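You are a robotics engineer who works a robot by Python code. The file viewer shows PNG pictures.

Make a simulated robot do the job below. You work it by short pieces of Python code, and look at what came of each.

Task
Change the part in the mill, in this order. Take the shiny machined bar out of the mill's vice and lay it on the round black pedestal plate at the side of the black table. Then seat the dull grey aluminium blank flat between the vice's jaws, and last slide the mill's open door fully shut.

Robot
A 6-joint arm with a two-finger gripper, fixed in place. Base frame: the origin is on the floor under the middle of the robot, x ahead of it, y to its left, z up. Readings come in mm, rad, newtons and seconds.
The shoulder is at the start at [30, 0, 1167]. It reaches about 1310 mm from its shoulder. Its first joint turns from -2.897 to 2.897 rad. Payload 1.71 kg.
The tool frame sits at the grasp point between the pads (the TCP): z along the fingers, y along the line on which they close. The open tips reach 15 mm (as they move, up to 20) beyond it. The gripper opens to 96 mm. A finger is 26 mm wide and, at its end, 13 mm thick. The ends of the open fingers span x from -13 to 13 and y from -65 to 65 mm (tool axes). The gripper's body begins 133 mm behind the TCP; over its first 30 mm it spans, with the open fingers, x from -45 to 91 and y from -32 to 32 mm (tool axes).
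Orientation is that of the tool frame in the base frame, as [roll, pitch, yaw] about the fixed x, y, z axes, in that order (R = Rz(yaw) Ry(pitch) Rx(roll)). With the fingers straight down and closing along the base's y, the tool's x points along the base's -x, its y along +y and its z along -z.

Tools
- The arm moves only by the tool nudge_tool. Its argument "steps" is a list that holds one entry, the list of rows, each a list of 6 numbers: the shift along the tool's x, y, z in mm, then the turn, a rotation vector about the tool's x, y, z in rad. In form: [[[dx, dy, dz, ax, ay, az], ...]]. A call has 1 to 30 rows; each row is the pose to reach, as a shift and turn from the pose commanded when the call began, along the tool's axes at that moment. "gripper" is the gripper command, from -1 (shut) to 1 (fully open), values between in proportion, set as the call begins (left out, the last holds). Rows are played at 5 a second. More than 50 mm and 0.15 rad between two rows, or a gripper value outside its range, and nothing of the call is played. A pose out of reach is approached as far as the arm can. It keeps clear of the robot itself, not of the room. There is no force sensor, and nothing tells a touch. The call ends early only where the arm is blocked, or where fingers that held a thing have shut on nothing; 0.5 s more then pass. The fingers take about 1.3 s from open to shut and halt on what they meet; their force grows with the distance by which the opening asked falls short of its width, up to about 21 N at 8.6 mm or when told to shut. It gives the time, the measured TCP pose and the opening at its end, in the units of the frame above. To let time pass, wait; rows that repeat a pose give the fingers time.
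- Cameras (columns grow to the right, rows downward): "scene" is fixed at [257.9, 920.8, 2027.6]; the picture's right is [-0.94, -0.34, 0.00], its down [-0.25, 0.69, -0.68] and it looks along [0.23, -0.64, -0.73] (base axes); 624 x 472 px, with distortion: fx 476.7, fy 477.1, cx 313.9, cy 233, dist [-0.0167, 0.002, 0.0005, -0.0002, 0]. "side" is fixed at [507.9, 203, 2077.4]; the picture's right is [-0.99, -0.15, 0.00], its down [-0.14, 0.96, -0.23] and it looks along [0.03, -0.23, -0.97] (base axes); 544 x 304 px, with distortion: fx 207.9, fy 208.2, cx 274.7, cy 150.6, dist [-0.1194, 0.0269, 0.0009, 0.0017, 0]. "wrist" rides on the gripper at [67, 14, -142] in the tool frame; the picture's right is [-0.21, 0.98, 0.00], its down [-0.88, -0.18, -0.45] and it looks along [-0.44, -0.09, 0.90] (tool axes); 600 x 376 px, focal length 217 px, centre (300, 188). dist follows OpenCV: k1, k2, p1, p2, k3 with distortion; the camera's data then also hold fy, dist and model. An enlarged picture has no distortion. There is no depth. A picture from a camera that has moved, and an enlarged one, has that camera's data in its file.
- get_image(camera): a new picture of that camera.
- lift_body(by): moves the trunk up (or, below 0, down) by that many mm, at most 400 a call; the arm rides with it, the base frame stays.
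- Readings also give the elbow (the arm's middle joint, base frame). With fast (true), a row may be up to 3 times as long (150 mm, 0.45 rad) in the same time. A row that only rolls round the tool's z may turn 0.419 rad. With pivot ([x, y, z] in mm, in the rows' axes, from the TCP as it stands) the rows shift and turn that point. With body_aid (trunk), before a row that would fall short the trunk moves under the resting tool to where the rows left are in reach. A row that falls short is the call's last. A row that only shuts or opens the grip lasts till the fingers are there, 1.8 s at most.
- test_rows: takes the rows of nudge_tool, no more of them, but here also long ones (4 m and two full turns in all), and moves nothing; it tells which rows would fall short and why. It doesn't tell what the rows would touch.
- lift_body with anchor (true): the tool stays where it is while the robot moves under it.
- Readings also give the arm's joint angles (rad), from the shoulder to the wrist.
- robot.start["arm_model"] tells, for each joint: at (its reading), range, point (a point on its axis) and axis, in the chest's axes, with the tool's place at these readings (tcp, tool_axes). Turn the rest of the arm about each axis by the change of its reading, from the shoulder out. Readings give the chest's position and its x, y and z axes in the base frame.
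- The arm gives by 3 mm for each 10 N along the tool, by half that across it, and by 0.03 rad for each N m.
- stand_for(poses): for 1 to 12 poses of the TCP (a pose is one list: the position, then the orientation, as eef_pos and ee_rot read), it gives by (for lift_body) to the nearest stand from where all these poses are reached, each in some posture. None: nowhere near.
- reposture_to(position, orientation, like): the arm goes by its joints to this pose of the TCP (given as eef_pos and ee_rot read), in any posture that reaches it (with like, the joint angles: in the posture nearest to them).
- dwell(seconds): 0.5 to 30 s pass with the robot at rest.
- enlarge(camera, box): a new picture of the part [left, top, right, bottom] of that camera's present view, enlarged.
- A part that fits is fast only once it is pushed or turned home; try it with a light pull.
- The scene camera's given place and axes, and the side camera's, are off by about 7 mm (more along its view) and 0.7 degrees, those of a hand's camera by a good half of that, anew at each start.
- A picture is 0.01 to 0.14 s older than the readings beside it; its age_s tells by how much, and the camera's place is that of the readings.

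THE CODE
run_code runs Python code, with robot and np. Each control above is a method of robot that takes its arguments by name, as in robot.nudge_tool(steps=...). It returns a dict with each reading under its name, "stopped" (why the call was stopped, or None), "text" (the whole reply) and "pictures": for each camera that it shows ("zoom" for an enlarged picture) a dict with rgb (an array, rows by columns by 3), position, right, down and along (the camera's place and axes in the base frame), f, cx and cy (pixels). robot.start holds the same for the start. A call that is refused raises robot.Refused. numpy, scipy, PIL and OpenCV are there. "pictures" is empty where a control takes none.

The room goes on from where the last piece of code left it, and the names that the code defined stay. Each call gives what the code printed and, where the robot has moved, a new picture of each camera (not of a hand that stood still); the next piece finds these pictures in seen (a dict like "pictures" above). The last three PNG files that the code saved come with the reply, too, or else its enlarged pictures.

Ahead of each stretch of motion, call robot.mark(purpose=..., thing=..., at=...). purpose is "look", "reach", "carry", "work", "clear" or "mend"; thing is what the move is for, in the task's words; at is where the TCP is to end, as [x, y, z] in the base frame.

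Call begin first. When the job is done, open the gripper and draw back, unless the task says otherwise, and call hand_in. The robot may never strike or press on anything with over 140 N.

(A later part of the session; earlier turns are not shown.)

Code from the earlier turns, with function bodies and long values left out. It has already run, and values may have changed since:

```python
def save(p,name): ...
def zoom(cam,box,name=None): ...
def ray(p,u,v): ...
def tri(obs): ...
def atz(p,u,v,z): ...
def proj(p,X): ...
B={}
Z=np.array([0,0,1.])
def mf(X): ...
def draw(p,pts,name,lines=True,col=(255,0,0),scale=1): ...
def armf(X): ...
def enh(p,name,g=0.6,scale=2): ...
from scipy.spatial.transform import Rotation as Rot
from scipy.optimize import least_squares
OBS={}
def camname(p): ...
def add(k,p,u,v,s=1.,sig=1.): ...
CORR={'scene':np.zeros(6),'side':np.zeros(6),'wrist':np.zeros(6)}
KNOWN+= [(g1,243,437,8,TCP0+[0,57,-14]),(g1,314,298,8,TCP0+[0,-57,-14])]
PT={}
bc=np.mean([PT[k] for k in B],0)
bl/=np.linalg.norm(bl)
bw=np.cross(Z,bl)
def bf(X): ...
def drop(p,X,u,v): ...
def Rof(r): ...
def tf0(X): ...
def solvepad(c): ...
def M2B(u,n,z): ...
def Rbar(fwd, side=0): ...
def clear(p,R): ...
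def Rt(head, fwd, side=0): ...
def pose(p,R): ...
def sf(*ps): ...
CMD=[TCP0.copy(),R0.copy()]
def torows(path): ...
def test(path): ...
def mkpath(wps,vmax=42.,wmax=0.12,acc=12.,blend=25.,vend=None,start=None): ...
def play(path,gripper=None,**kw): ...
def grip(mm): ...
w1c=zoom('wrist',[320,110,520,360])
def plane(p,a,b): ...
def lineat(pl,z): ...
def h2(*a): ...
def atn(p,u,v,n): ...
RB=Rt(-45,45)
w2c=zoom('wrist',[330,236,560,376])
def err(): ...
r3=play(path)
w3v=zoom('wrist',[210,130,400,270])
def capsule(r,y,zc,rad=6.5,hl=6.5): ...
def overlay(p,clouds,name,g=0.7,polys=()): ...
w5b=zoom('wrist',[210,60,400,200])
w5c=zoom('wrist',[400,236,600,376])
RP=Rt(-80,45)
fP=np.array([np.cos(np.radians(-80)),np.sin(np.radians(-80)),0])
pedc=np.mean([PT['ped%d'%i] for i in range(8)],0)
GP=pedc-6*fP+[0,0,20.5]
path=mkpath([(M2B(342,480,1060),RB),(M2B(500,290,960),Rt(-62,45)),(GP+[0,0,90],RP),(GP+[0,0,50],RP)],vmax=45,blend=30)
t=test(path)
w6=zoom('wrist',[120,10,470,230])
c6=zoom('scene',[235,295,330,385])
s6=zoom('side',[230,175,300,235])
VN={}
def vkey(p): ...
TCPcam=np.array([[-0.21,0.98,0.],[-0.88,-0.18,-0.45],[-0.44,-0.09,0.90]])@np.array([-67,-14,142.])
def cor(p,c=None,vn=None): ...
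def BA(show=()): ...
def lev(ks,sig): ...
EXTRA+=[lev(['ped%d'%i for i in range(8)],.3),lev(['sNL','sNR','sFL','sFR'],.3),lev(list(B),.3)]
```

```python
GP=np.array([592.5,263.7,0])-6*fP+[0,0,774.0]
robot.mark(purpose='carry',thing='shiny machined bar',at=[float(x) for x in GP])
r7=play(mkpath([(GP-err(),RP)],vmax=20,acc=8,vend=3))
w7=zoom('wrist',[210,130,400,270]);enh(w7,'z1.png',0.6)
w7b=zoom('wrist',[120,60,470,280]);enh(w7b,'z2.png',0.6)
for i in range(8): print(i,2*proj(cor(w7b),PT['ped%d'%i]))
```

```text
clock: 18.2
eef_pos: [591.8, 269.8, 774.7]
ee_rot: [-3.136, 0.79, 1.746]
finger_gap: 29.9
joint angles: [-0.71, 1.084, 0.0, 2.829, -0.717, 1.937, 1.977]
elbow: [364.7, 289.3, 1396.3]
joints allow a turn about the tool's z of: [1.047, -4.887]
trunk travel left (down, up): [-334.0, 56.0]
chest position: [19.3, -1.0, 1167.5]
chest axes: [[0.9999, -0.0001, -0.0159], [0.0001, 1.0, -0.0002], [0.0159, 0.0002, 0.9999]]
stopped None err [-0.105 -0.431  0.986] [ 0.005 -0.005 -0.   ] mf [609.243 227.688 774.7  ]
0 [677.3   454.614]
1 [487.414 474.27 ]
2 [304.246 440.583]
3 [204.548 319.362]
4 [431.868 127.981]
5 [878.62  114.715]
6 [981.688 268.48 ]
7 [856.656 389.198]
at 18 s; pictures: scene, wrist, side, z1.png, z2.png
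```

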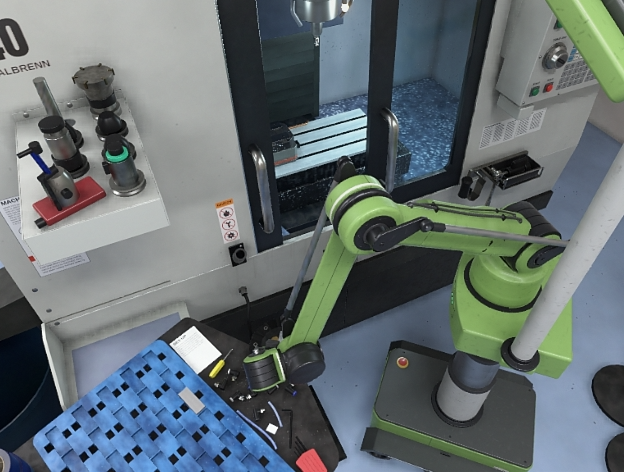

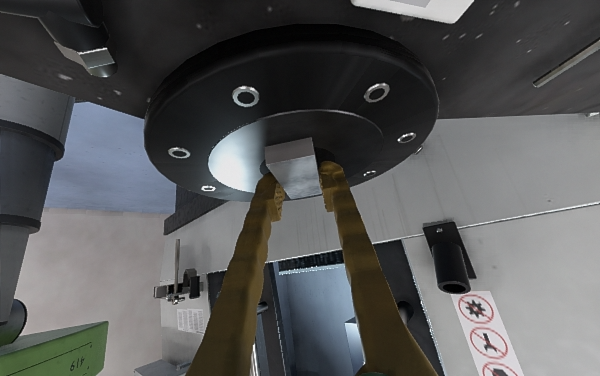

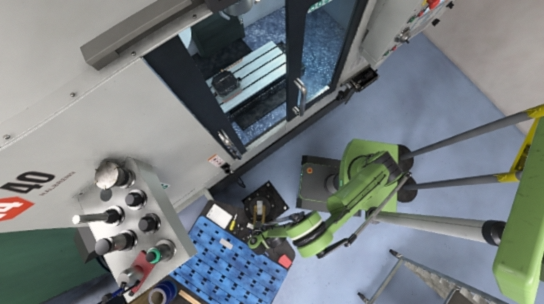

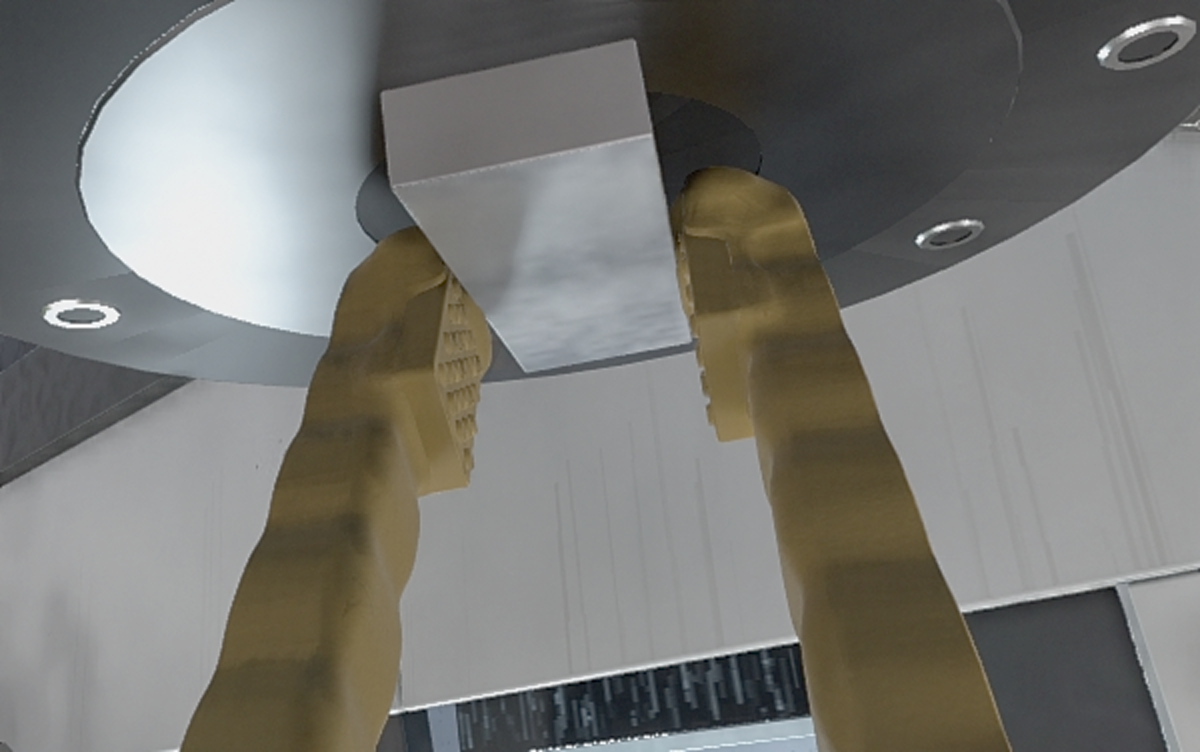

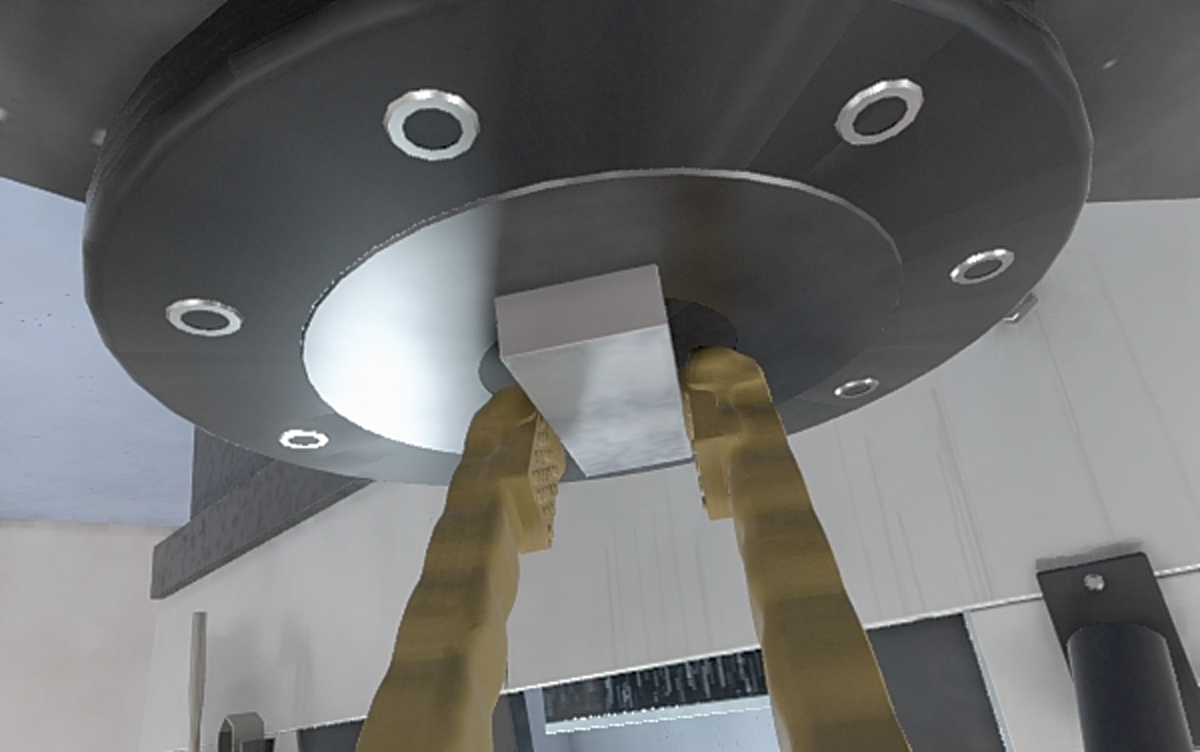

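```python
for i,a in {2:(303,439),3:(204,317),4:(432,124),5:(879,112),6:(982,266),7:(856,387)}.items(): add('ped%d'%i,w7b,*a,2,.7)
BA(['pedc','ped4','+x+y','slotA1','sNL'])
def pnp(p,pairs,X0,R0_):
    q=cor(p)
    def res(x):
        R=Rot.from_rotvec(x[3:]).as_matrix()@R0_
        return np.concatenate([proj(q,x[:3]+R@np.array(m))-np.array(uv)/2 for m,uv in pairs])
    s=least_squares(res,np.r_[X0,0,0,0]);return s.x[:3],Rot.from_rotvec(s.x[3:]).as_matrix()@R0_,np.abs(s.fun).max()
Rb0=np.stack([fP,np.cross(Z,fP),Z],1)
print(pnp(w7,[((-40,-15,0),(391,186)),((-40,15,0),(653,134)),((40,15,0),(692,343)),((40,-15,0),(526,373)),((-40,-15,-12),(381,91)),((-40,15,-12),(636,38))],np.array([592,264,765.]),Rb0))
X,e=tri([(cor(w2c),523/2,425/2),(cor(w5c),332/2,405/2),(cor(r3['pictures']['wrist']) if r3['pictures'] else cor(dict(w3v,f=217.1,cx=300,cy=188)),577,324)]);print(mf(X),e)
a=atn(w5c,341/2,660/2,1050);b=atn(w5c,495/2,672/2,1050);print(mf(a),mf(b))
a=atn(w1c,578/2,369/2,1005);b=atn(w1c,604/2,365/2,1005);print(mf(a),mf(b))
```

```text
(np.float64(447.1), np.float64(196.8), np.float64(1439.4)) [-0.059  0.262 -0.059 -0.001  0.    -0.001]
(np.float64(543.7), np.float64(-43.1), np.float64(1161.4)) [ 0.377 -0.784 -0.058 -0.    -0.     0.001]
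(np.float64(580.0), np.float64(418.1), np.float64(827.8)) [-0.003 -0.114  0.184 -0.001 -0.001  0.001]
(np.float64(581.0), np.float64(418.9), np.float64(874.2)) [ 0.104  0.585 -0.531  0.001 -0.001  0.   ]
(np.float64(779.4), np.float64(-287.8), np.float64(1094.8)) [ 0.541 -0.129 -0.183  0.     0.    -0.   ]
(np.float64(801.4), np.float64(-305.6), np.float64(1100.6)) [-0.493 -0.766  0.292 -0.001  0.002 -0.001]
(np.float64(820.0), np.float64(-321.2), np.float64(1043.3)) [-0.449  1.362  0.296 -0.001  0.     0.001]
sNL [ 869.7 -434.4  967.5] [307.8 922.2 967.5] [0.9 1.4 1.9] [0.4, 0.5, 0.7, 0.2, 0.1, 0.2, 0.4]
+x+y [801.4 507.6 764.7] [925.6 207.8 764.7] [1.  1.2 2.1] [0.5, 0.5, 1.7]
ped4 [568.4 342.2 752.6] [643.9 159.9 752.6] [1.1 1.2 1.9] [0.3, 0.5, 0.5, 0.1, 0.1]
pedc [592.7 264.1 752.5] [605.8 232.4 752.5] [1.  1.2 1.9] [0.5, 1.0, 0.3]
slotA1 [757.3 474.1 760.6] [870.7 200.3 760.6] [1.  1.2 2.1] [0.6, 0.5, 0.5]
{'scene': [3.1013, -3.9631, 10.1046, -0.0007, 0.0022, 0.002], 'side': [1.0256, -1.9261, 1.0923, 0.0, -0.002, -0.0017], 'wrist': [0.3891, -2.9367, -1.577, 0.003, 0.0004, -0.002]} 74.586439088968 [1.21  1.41  1.388 0.002 0.002 0.002]
(array([592.636, 264.407, 767.213]), array([[ 0.174,  0.985, -0.002],
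       [-0.985,  0.174,  0.008],
       [ 0.009,  0.001,  1.   ]]), np.float64(0.691049047838618))
[ 373.955  830.765 1091.175] [19.79156223571898, 20.419701660354676, 39.84700317725591]
[ 433.872 1050.    1204.525] [ 458.816 1050.    1208.623]
[ 516.119 1005.    1188.414] [ 537.668 1005.    1188.495]
at 18 s; pictures: none, as the robot has not moved
```

```python
Xc=atn(w1c,617/2,477/2,1005);zc_=Xc[2]
cs=np.array([mf(atz(cor(w1c),u/2,v/2,zc_)) for u,v in [(450,465),(617,477),(698,462),(752,449)]]);print(cs)
X,e=tri([(cor(w2c),523/2,425/2),(cor(w5c),332/2,405/2)]);print(mf(X),e)
X,e=tri([(cor(w2c),593/2,650/2),(cor(w5c),418/2,665/2)]);print(mf(X),e)
X,e=tri([(cor(w2c),1050/2,270/2),(cor(w5c),957/2,222/2)]);print(mf(X),e)
p=CMD[0]+[0,0,-1.7]
up=p+[0,0,45]-12*fP
robot.mark(purpose='clear',thing='shiny machined bar',at=[float(x) for x in up])
path=[(p,RP)]*3+mkpath([(up,RP)],vmax=25,acc=10,start=(p,RP))
r8=play(path,gripper=grip(46))
w8=zoom('wrist',[150,40,450,230]);enh(w8,'z1.png',0.6)
s8=zoom('side',[245,192,280,222]);enh(s8,'z2.png',0.7)
```

```text
[[ 407.424 1187.072 1277.559]
 [ 525.71  1005.    1277.559]
 [ 595.723 1018.356 1277.559]
 [ 649.815 1039.695 1277.559]]
[ 437.026 1025.031 1158.739] [0.11968345064649633, 0.11968345064625358]
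[ 436.472 1021.852 1195.291] [0.1042201613534289, 0.10422016135332403]
[ 518.906  993.352 1137.671] [0.001361797082570403, 0.0013617970826411046]
clock: 20.4
eef_pos: [589.1, 280.7, 816.2]
ee_rot: [3.136, 0.786, 1.736]
finger_gap: 45.6
joint angles: [-0.728, 1.007, 0.0, 2.775, -0.712, 1.943, 1.997]
elbow: [344.4, 281.3, 1430.1]
joints allow a turn about the tool's z of: [1.047, -4.887]
trunk travel left (down, up): [-334.0, 56.0]
chest position: [19.3, -1.1, 1167.5]
chest axes: [[0.9999, -0.0001, -0.0159], [0.0001, 1.0, -0.0001], [0.0159, 0.0001, 0.9999]]
stopped None err [-0.721 -1.348 -0.814] [ 0.001 -0.001  0.007] mf [615.041 218.072 816.2  ]
at 20 s; pictures: scene, wrist, side, z1.png, z2.png
```

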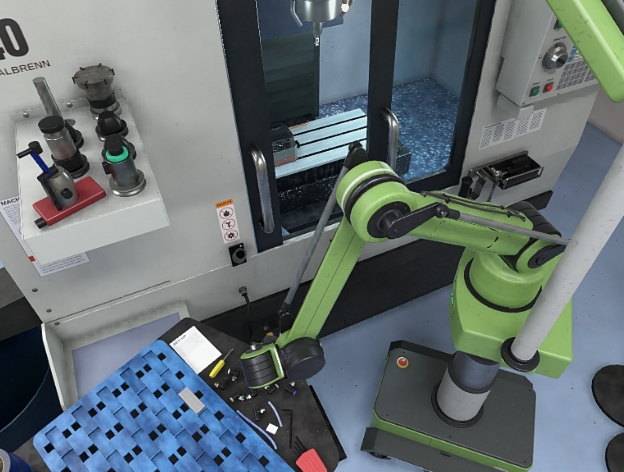

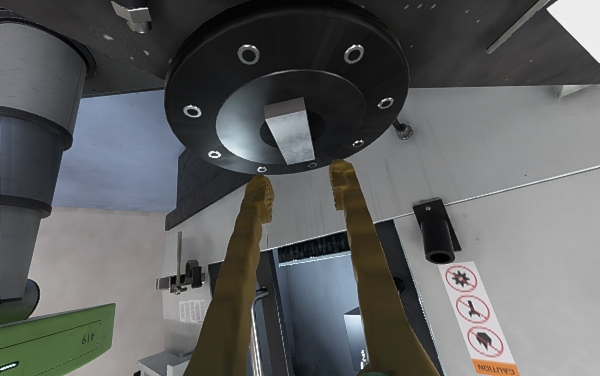

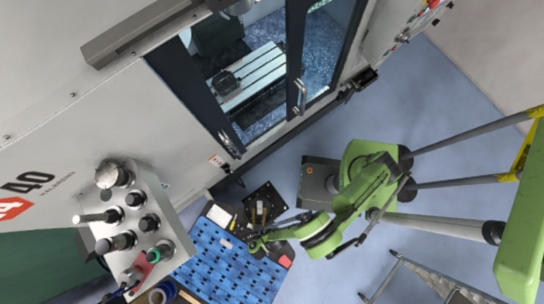

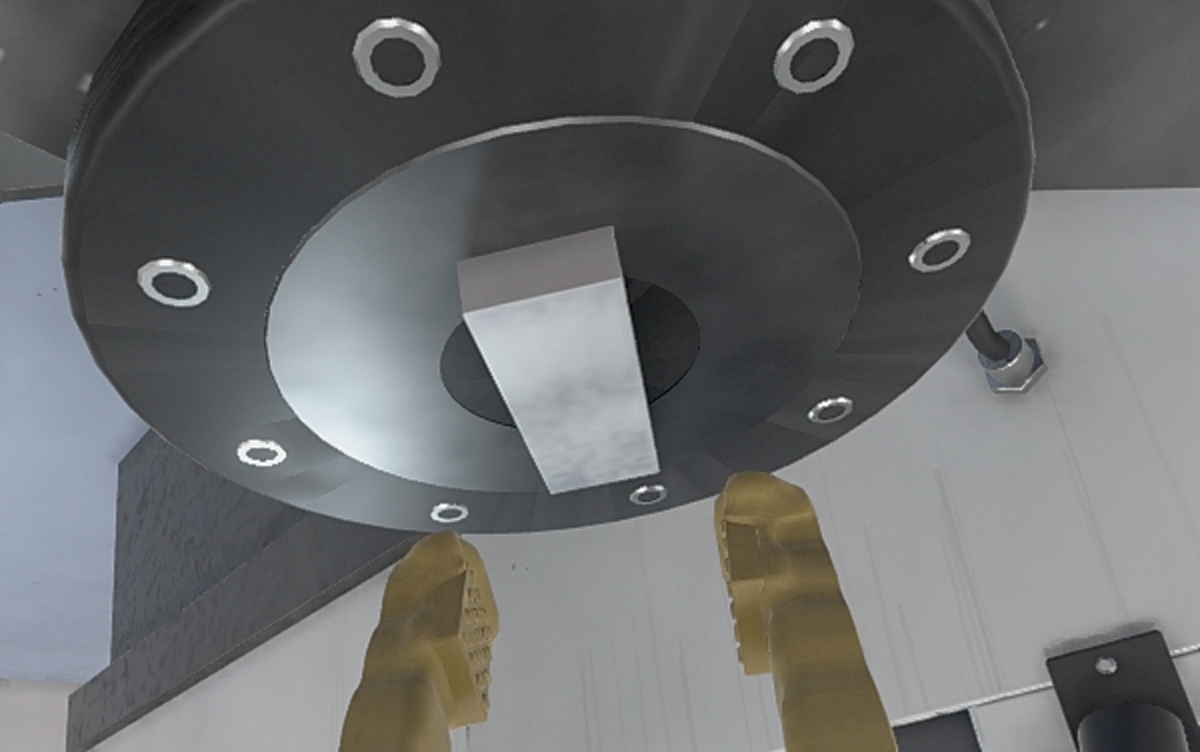

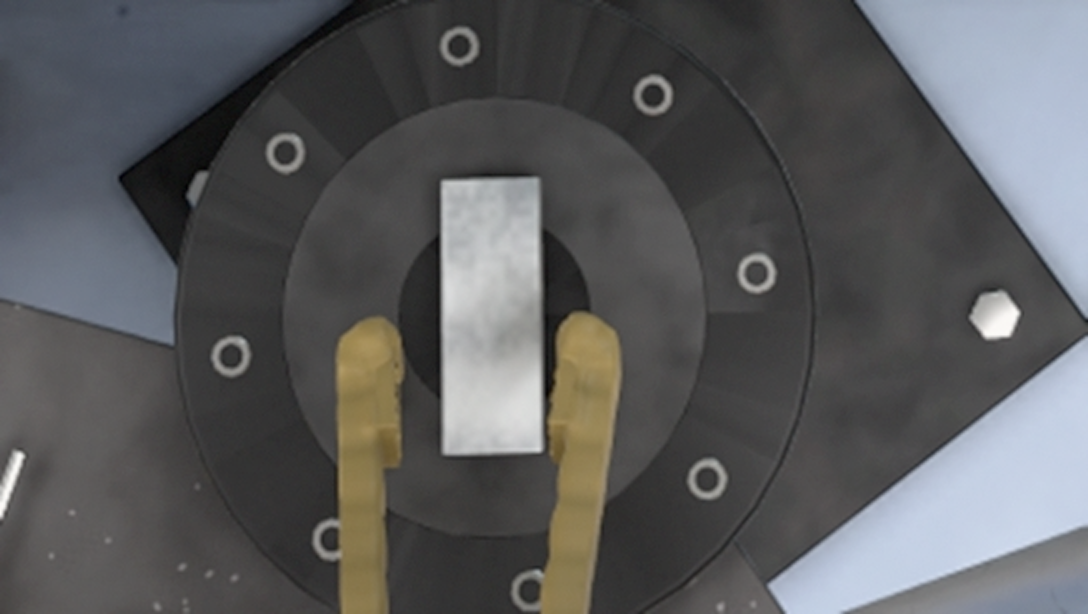

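```python
for i,a in {0:(648,494),1:(449,513),2:(261,453),3:(174,283),4:(396,57),5:(814,55),6:(939,250),7:(830,410)}.items(): add('ped%d'%i,w8,*a,2,.7)
BA(['pedc','+x+y','slotA1'])
def blankframe():
    global bc,bl,bw
    bc=np.mean([PT[k] for k in B],0);bl=(PT['+x-y']-PT['-x-y']+PT['+x+y']-PT['-x+y']);bl[2]=0;bl/=np.linalg.norm(bl);bw=np.cross(Z,bl)
    return np.degrees(np.arctan2(bl[1],bl[0]))
hb=blankframe();print(bc,hb)
TH=18
RK=Rt(hb,TH);GK=bc-2.2*bl+[0,0,12.4]
path=mkpath([((CMD[0]+GK)/2*[1,1,0]+[0,0,850],Rt(-50,31)),(GK+[0,0,35],RK)],blend=40)
print(len(path),test(path+[(GK,RK)])['text'])
robot.mark(purpose='reach',thing='dull grey aluminium blank',at=[float(x) for x in GK])
r9=play(path,gripper=grip(35))
w9=zoom('wrist',[190,80,410,240]);enh(w9,'z1.png',0.8)
s9=zoom('side',[205,228,250,262]);enh(s9,'z2.png',0.8)
c9=zoom('scene',[155,360,235,430]);enh(c9,'z3.png',0.8)
for k in list(B)+['slotA1','slotA2','slotB1','slotB2','slotC1','slotC2','pkN1','pkN2','pkF1','pkF2']: print(k,2*proj(cor(w9),PT[k]))
```

```text
(np.float64(447.1), np.float64(196.8), np.float64(1439.4)) [-0.067  0.252 -0.088 -0.001  0.001 -0.001]
(np.float64(543.7), np.float64(-43.1), np.float64(1161.4)) [ 0.397 -0.784 -0.057 -0.    -0.     0.001]
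(np.float64(578.3), np.float64(429.8), np.float64(869.5)) [-0.415  0.339 -0.169  0.001 -0.001 -0.001]
(np.float64(580.0), np.float64(418.1), np.float64(827.8)) [ 0.201 -0.286  0.283 -0.001 -0.     0.001]
(np.float64(581.0), np.float64(418.9), np.float64(874.2)) [ 0.303  0.43  -0.435  0.001 -0.     0.001]
(np.float64(779.4), np.float64(-287.8), np.float64(1094.8)) [ 0.539 -0.134 -0.179  0.     0.    -0.   ]
(np.float64(801.4), np.float64(-305.6), np.float64(1100.6)) [-0.495 -0.777  0.295 -0.001  0.002 -0.   ]
(np.float64(820.0), np.float64(-321.2), np.float64(1043.3)) [-0.452  1.356  0.303 -0.001  0.     0.001]
+x+y [801.4 507.3 764.8] [925.4 208.  764.8] [1.  1.1 2.1] [0.5, 0.5, 1.7]
pedc [592.7 263.8 752.7] [605.6 232.6 752.7] [1.  1.2 1.9] [0.4, 1.0, 0.3]
slotA1 [757.3 473.7 760.6] [870.4 200.5 760.6] [1.  1.1 2. ] [0.6, 0.5, 0.5]
{'scene': [3.0328, -4.0933, 10.52, -0.0007, 0.0023, 0.0021], 'side': [1.0601, -2.0227, 1.3181, 0.0001, -0.002, -0.0016], 'wrist': [0.2156, -2.8819, -1.5089, 0.003, 0.0002, -0.0016]} 77.31545830842387 [1.196 1.404 1.379 0.002 0.002 0.002]
[758.56  508.725 764.78 ] -22.086176809278182
13 every row is in reach
clock: 23.4
eef_pos: [755.8, 509.0, 813.8]
ee_rot: [3.14, 0.317, 2.75]
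finger_gap: 34.8
joint angles: [-0.702, 1.052, 0.0, 2.433, -0.293, 1.412, 1.115]
elbow: [362.1, 277.3, 1415.5]
joints allow a turn about the tool's z of: [1.92, -4.014]
trunk travel left (down, up): [-334.0, 56.0]
chest position: [19.2, -1.1, 1167.5]
chest axes: [[0.9999, -0.0001, -0.0158], [0.0001, 1.0, -0.0002], [0.0158, 0.0002, 0.9999]]
stopped None err [-0.721 -0.552  1.62 ] [ 0.    -0.003  0.006] mf [894.349 174.514 813.8  ]
+x-y [559.064 504.735]
-x-y [451.356 169.387]
-x+y [623.618 130.032]
+x+y [690.986 480.052]
slotA1 [442.169 412.413]
slotA2 [405.025 317.438]
slotB1 [762.353 346.559]
slotB2 [751.186 244.018]
slotC1 [803.623 338.754]
slotC2 [795.786 235.387]
pkN1 [439.758 134.11 ]
pkN2 [625.944  91.226]
pkF1 [560.239 506.396]
pkF2 [696.959 479.336]
at 23 s; pictures: scene, wrist, side, z1.png, z2.png, z3.png
```

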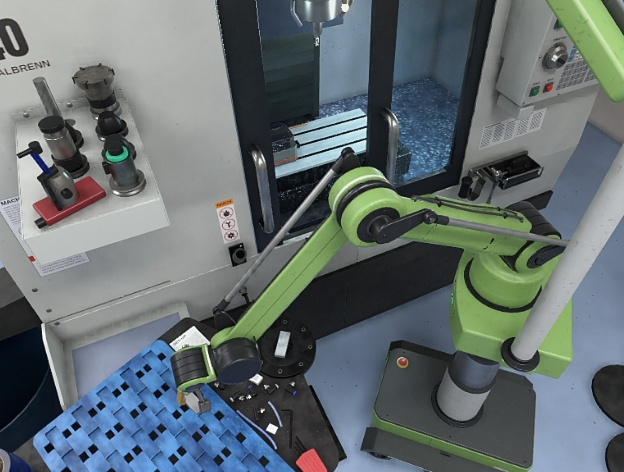

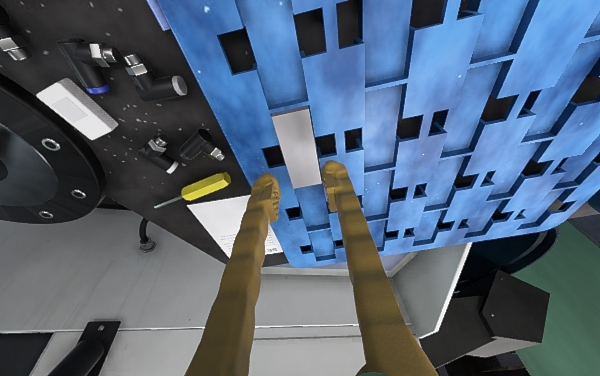

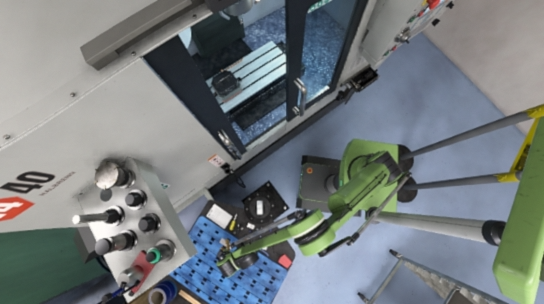

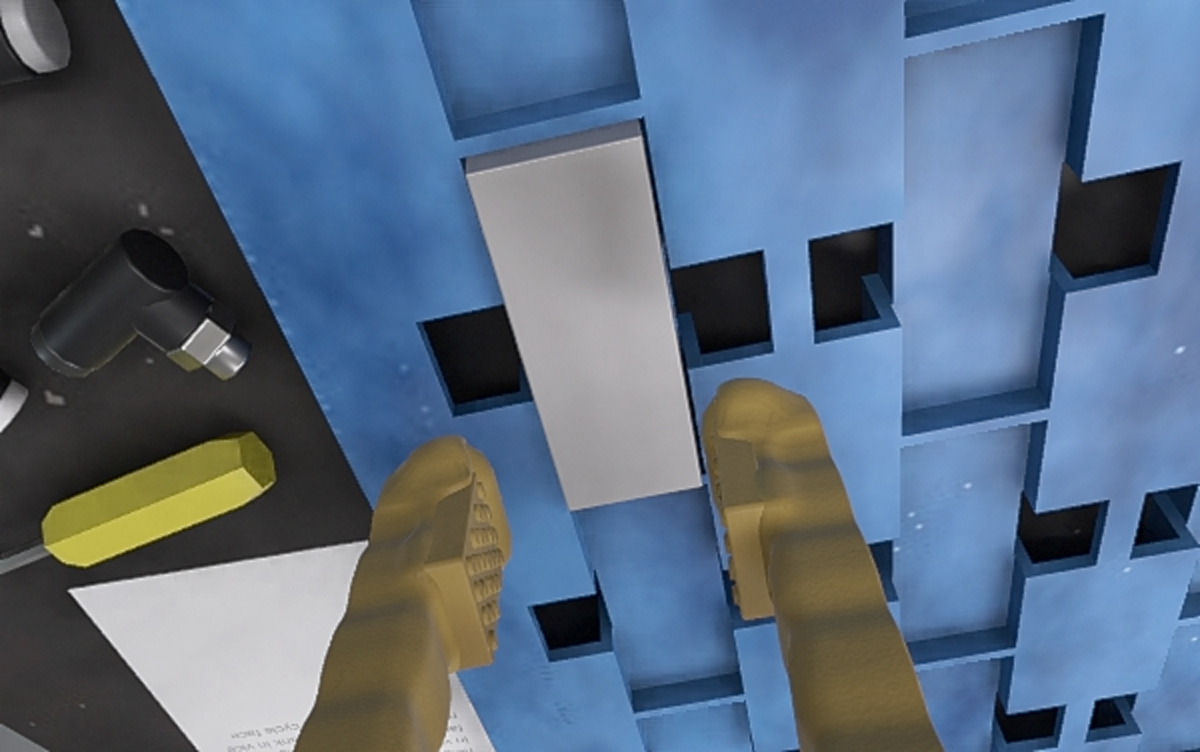

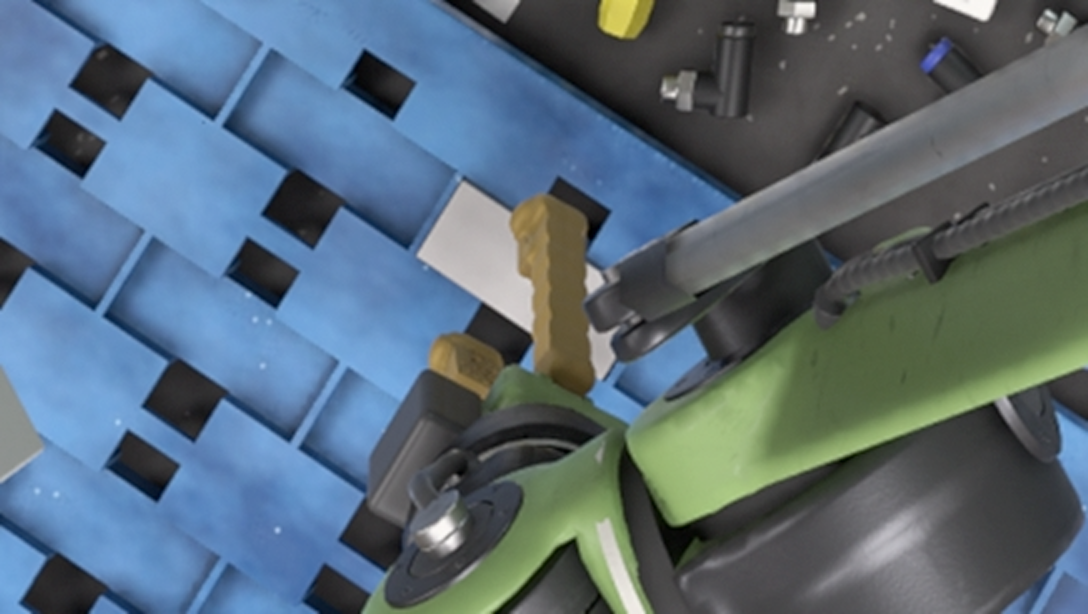

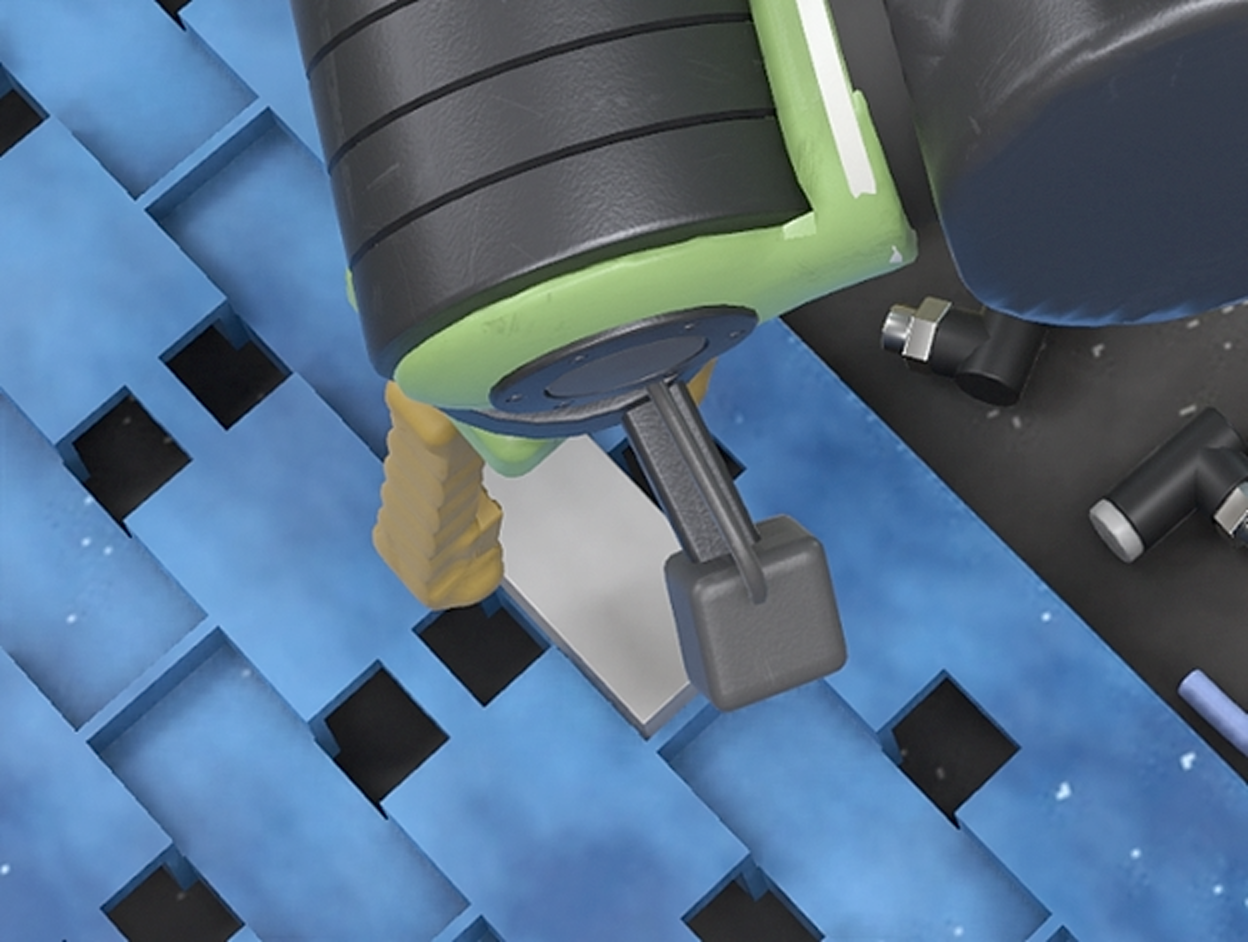

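```python
o9={'+x-y':(569,511),'-x-y':(466,174),'-x+y':(641,135),'+x+y':(702,487),'slotA1':(453,417),'slotA2':(416,322),'slotB1':(774,352),'slotB2':(764,250),'slotC1':(815,344),'slotC2':(808,240),'pkN1':(455,140),'pkN2':(640,98)}
for k,a in o9.items(): add(k,w9,*a,2,1)
BA(['+x+y','slotA1','slotB2','pedc','sNL','sFR'])
hb=blankframe();print(bc,hb)
def truepose(r,p):
    vn=VN.get(vkey(p),np.zeros(6));return np.array(r['eef_pos'])+vn[:3],Rot.from_rotvec(vn[3:]).as_matrix()@Rof(r)
# bar as it was held, in the tool frame
Xb,Rbb,e=pnp(w7,[((-40,-15,0),(391,186)),((-40,15,0),(653,134)),((40,15,0),(692,343)),((40,-15,0),(526,373)),((-40,-15,-12),(381,91)),((-40,15,-12),(636,38))],np.array([592,264,765.]),Rb0)
T7,R7=truepose(r7,w7);print('bar in tool',R7.T@(Xb-T7))
T9,R9=truepose(r9,w9);print('tcp in blank frame',bf(T9),'rot',Rot.from_matrix(Rt(hb,TH).T@R9).as_rotvec())
for k in ['slotA1','slotA2','slotB1','slotB2','pkN1','pkN2']+list(B): print(k,bf(PT[k]))
rt={'eef_pos':T9,'ee_rot':Rot.from_matrix(R9).as_euler('xyz')}
cl=[capsule(rt,s*(17.4+6.5),13) for s in (1,-1)]
overlay(w9,cl,'z1.png');overlay(s9,cl,'z2.png');overlay(c9,cl,'z3.png')
```

```text
(np.float64(447.1), np.float64(196.8), np.float64(1439.4)) [ 0.082  0.565 -0.183  0.    -0.001 -0.001]
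(np.float64(543.7), np.float64(-43.1), np.float64(1161.4)) [ 0.429 -0.923  0.035 -0.    -0.001  0.   ]
(np.float64(578.3), np.float64(429.8), np.float64(869.5)) [-0.301  0.498 -0.021  0.001 -0.001 -0.002]
(np.float64(580.0), np.float64(418.1), np.float64(827.8)) [ 0.351 -0.116  0.412 -0.001 -0.     0.001]
(np.float64(581.0), np.float64(418.9), np.float64(874.2)) [ 0.405  0.581 -0.284  0.001 -0.     0.   ]
(np.float64(661.4), np.float64(563.1), np.float64(928.7)) [-0.546 -0.4   -0.493  0.001  0.002  0.002]
(np.float64(779.4), np.float64(-287.8), np.float64(1094.8)) [ 0.546 -0.223 -0.158  0.001  0.    -0.001]
(np.float64(801.4), np.float64(-305.6), np.float64(1100.6)) [-0.496 -0.888  0.299 -0.001  0.002 -0.001]
(np.float64(820.0), np.float64(-321.2), np.float64(1043.3)) [-0.42   1.303  0.314 -0.001  0.     0.001]
sNL [ 868.7 -433.7  967.5] [307.6 920.9 967.5] [0.8 1.3 1.9] [0.4, 0.5, 0.7, 0.2, 0.1, 0.2, 0.4]
sFR [ 967.  -452.6  967.5] [ 363.8 1003.8  967.5] [0.9 1.3 1.9] [0.8, 0.4, 0.3, 0.1, 0.4, 0.4]
+x+y [801.7 508.8 765.9] [926.7 207.1 765.9] [0.9 0.9 2. ] [1.1, 0.3, 1.7, 0.6]
pedc [592.6 265.2 752.8] [606.5 231.5 752.8] [0.9 1.  1.9] [0.5, 1.0, 0.3]
slotA1 [757.4 475.2 761.5] [871.6 199.5 761.5] [0.9 0.9 2. ] [0.6, 0.6, 0.4, 0.1]
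slotB2 [761.  545.9 760.8] [924.2 152.1 760.8] [0.9 0.9 2. ] [0.4, 0.3, 0.9, 0.1]
{'scene': [3.5877, -5.2827, 8.5747, -0.002, 0.002, 0.0036], 'side': [2.0313, -4.0505, 0.6553, -0.0024, -0.0025, -0.0007], 'wrist': [-0.0654, -3.1574, -2.7549, 0.0035, 0.0004, -0.0007]} 83.96820656292479 [1.097 1.397 1.249 0.002 0.002 0.001]
[758.766 510.327 765.802] -22.24292469179472
bar in tool [ 2.557 -0.313  8.267]
tcp in blank frame [-2.597 -2.927 47.504] rot [-0.001 -0.001  0.002]
slotA1 [ 12.037 -32.992  -4.31 ]
slotA2 [-11.528 -33.055  -4.692]
slotB1 [12.192 33.849 -4.883]
slotB2 [-11.375  33.815  -4.953]
pkN1 [-44.705 -15.511  -3.963]
pkN2 [-44.489  16.06   -4.683]
+x-y [ 40.132 -14.819   0.067]
-x-y [-40.192 -14.782  -0.056]
-x+y [-40.287  14.782  -0.074]
+x+y [40.347 14.819  0.063]
at 23 s; pictures: z1.png, z2.png, z3.png
```

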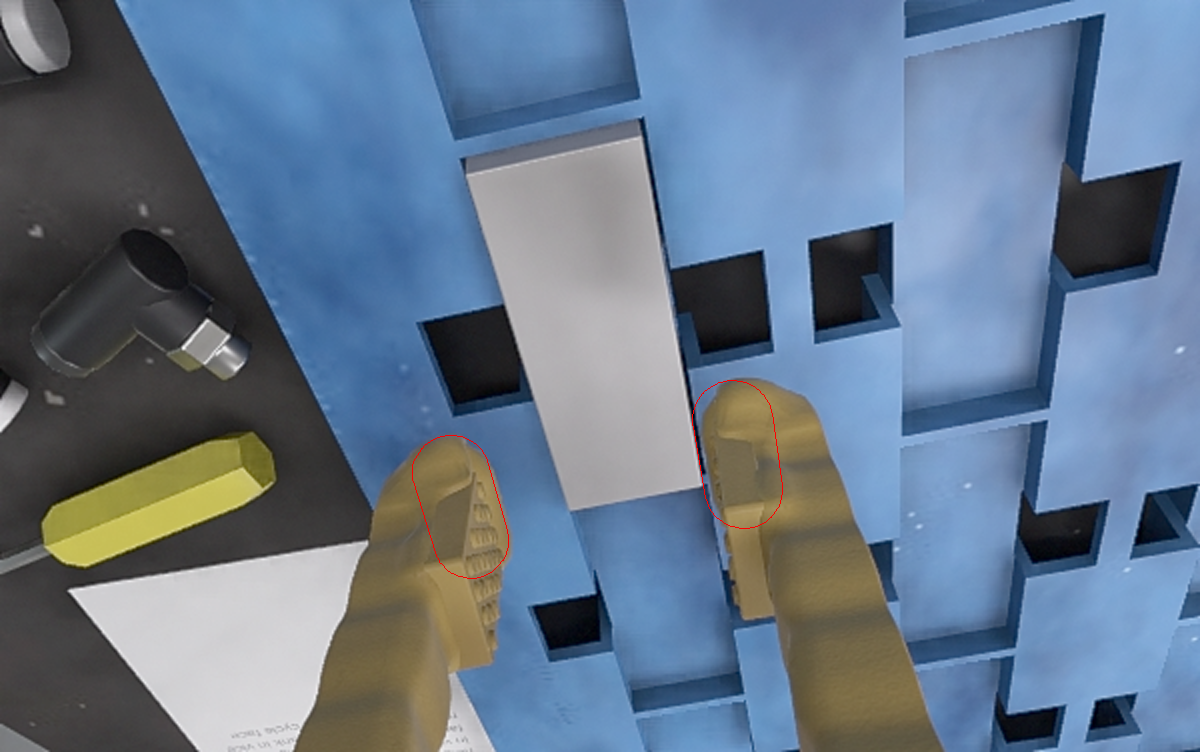

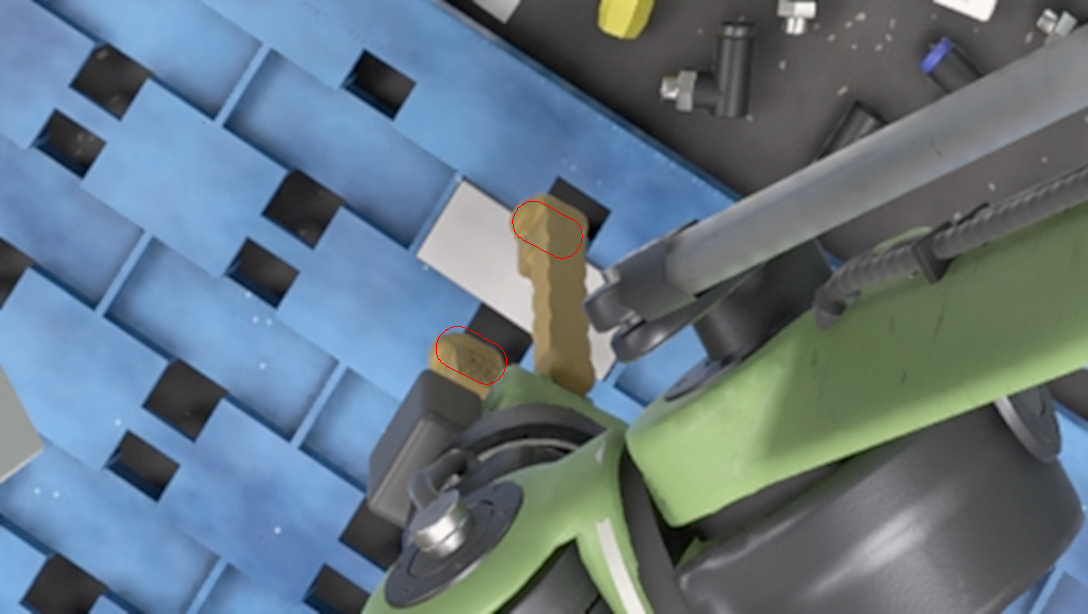

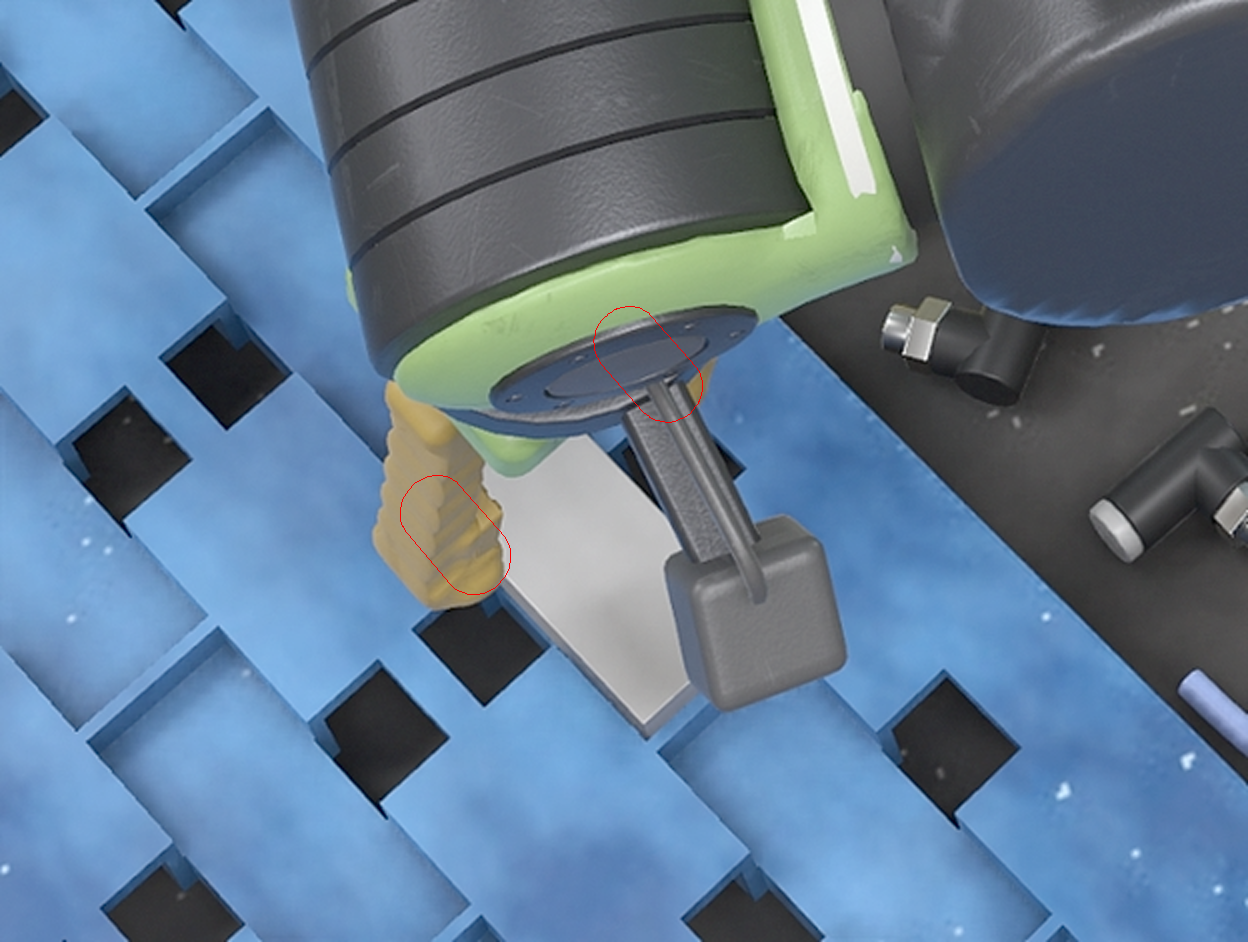

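```python
d=np.array([-2.0,0.1,12.0])-bf(T9);dl=d[0]*bl+d[1]*bw
RK=CMD[1]
path=mkpath([(CMD[0]+dl+[0,0,-15],RK),(CMD[0]+dl+[0,0,d[2]],RK)],vmax=15,acc=6,vend=2.5,blend=3)
robot.mark(purpose='reach',thing='dull grey aluminium blank',at=[float(x) for x in path[-1][0]])
r10=play(path)
w10=zoom('wrist',[200,100,400,240]);enh(w10,'z1.png',0.8)
s10=zoom('side',[210,232,245,256]);enh(s10,'z2.png',0.8)
c10=zoom('scene',[170,380,215,420]);enh(c10,'z3.png',0.8)
for k in list(B)+['slotA1','slotA2','slotB1','slotB2','slotC1','slotC2','pkN1','pkN2']: print(k,2*proj(cor(w10),PT[k]))
```

```text
clock: 25.3
eef_pos: [759.3, 510.0, 777.7]
ee_rot: [3.141, 0.317, 2.752]
finger_gap: 34.8
joint angles: [-0.7, 1.114, 0.0, 2.464, -0.291, 1.414, 1.114]
elbow: [373.4, 289.4, 1386.4]
joints allow a turn about the tool's z of: [1.92, -4.014]
trunk travel left (down, up): [-334.0, 56.0]
chest position: [19.4, -1.1, 1167.5]
chest axes: [[0.9999, -0.0001, -0.016], [0.0001, 1.0, -0.0002], [0.016, 0.0002, 0.9999]]
stopped None err [ 1.08  -2.128  1.024] [ 0.001 -0.003  0.004] mf [897.531 176.282 777.7  ]
+x-y [559.905 607.778]
-x-y [415.84  201.985]
-x+y [652.536 150.237]
+x+y [732.433 577.46 ]
slotA1 [406.948 496.271]
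slotA2 [355.772 382.395]
slotB1 [828.989 413.517]
slotB2 [818.209 288.872]
slotC1 [883.701 403.987]
slotC2 [877.935 277.316]
pkN1 [400.384 154.865]
pkN2 [653.443  98.203]
at 25 s; pictures: scene, wrist, side, z1.png, z2.png, z3.png
```

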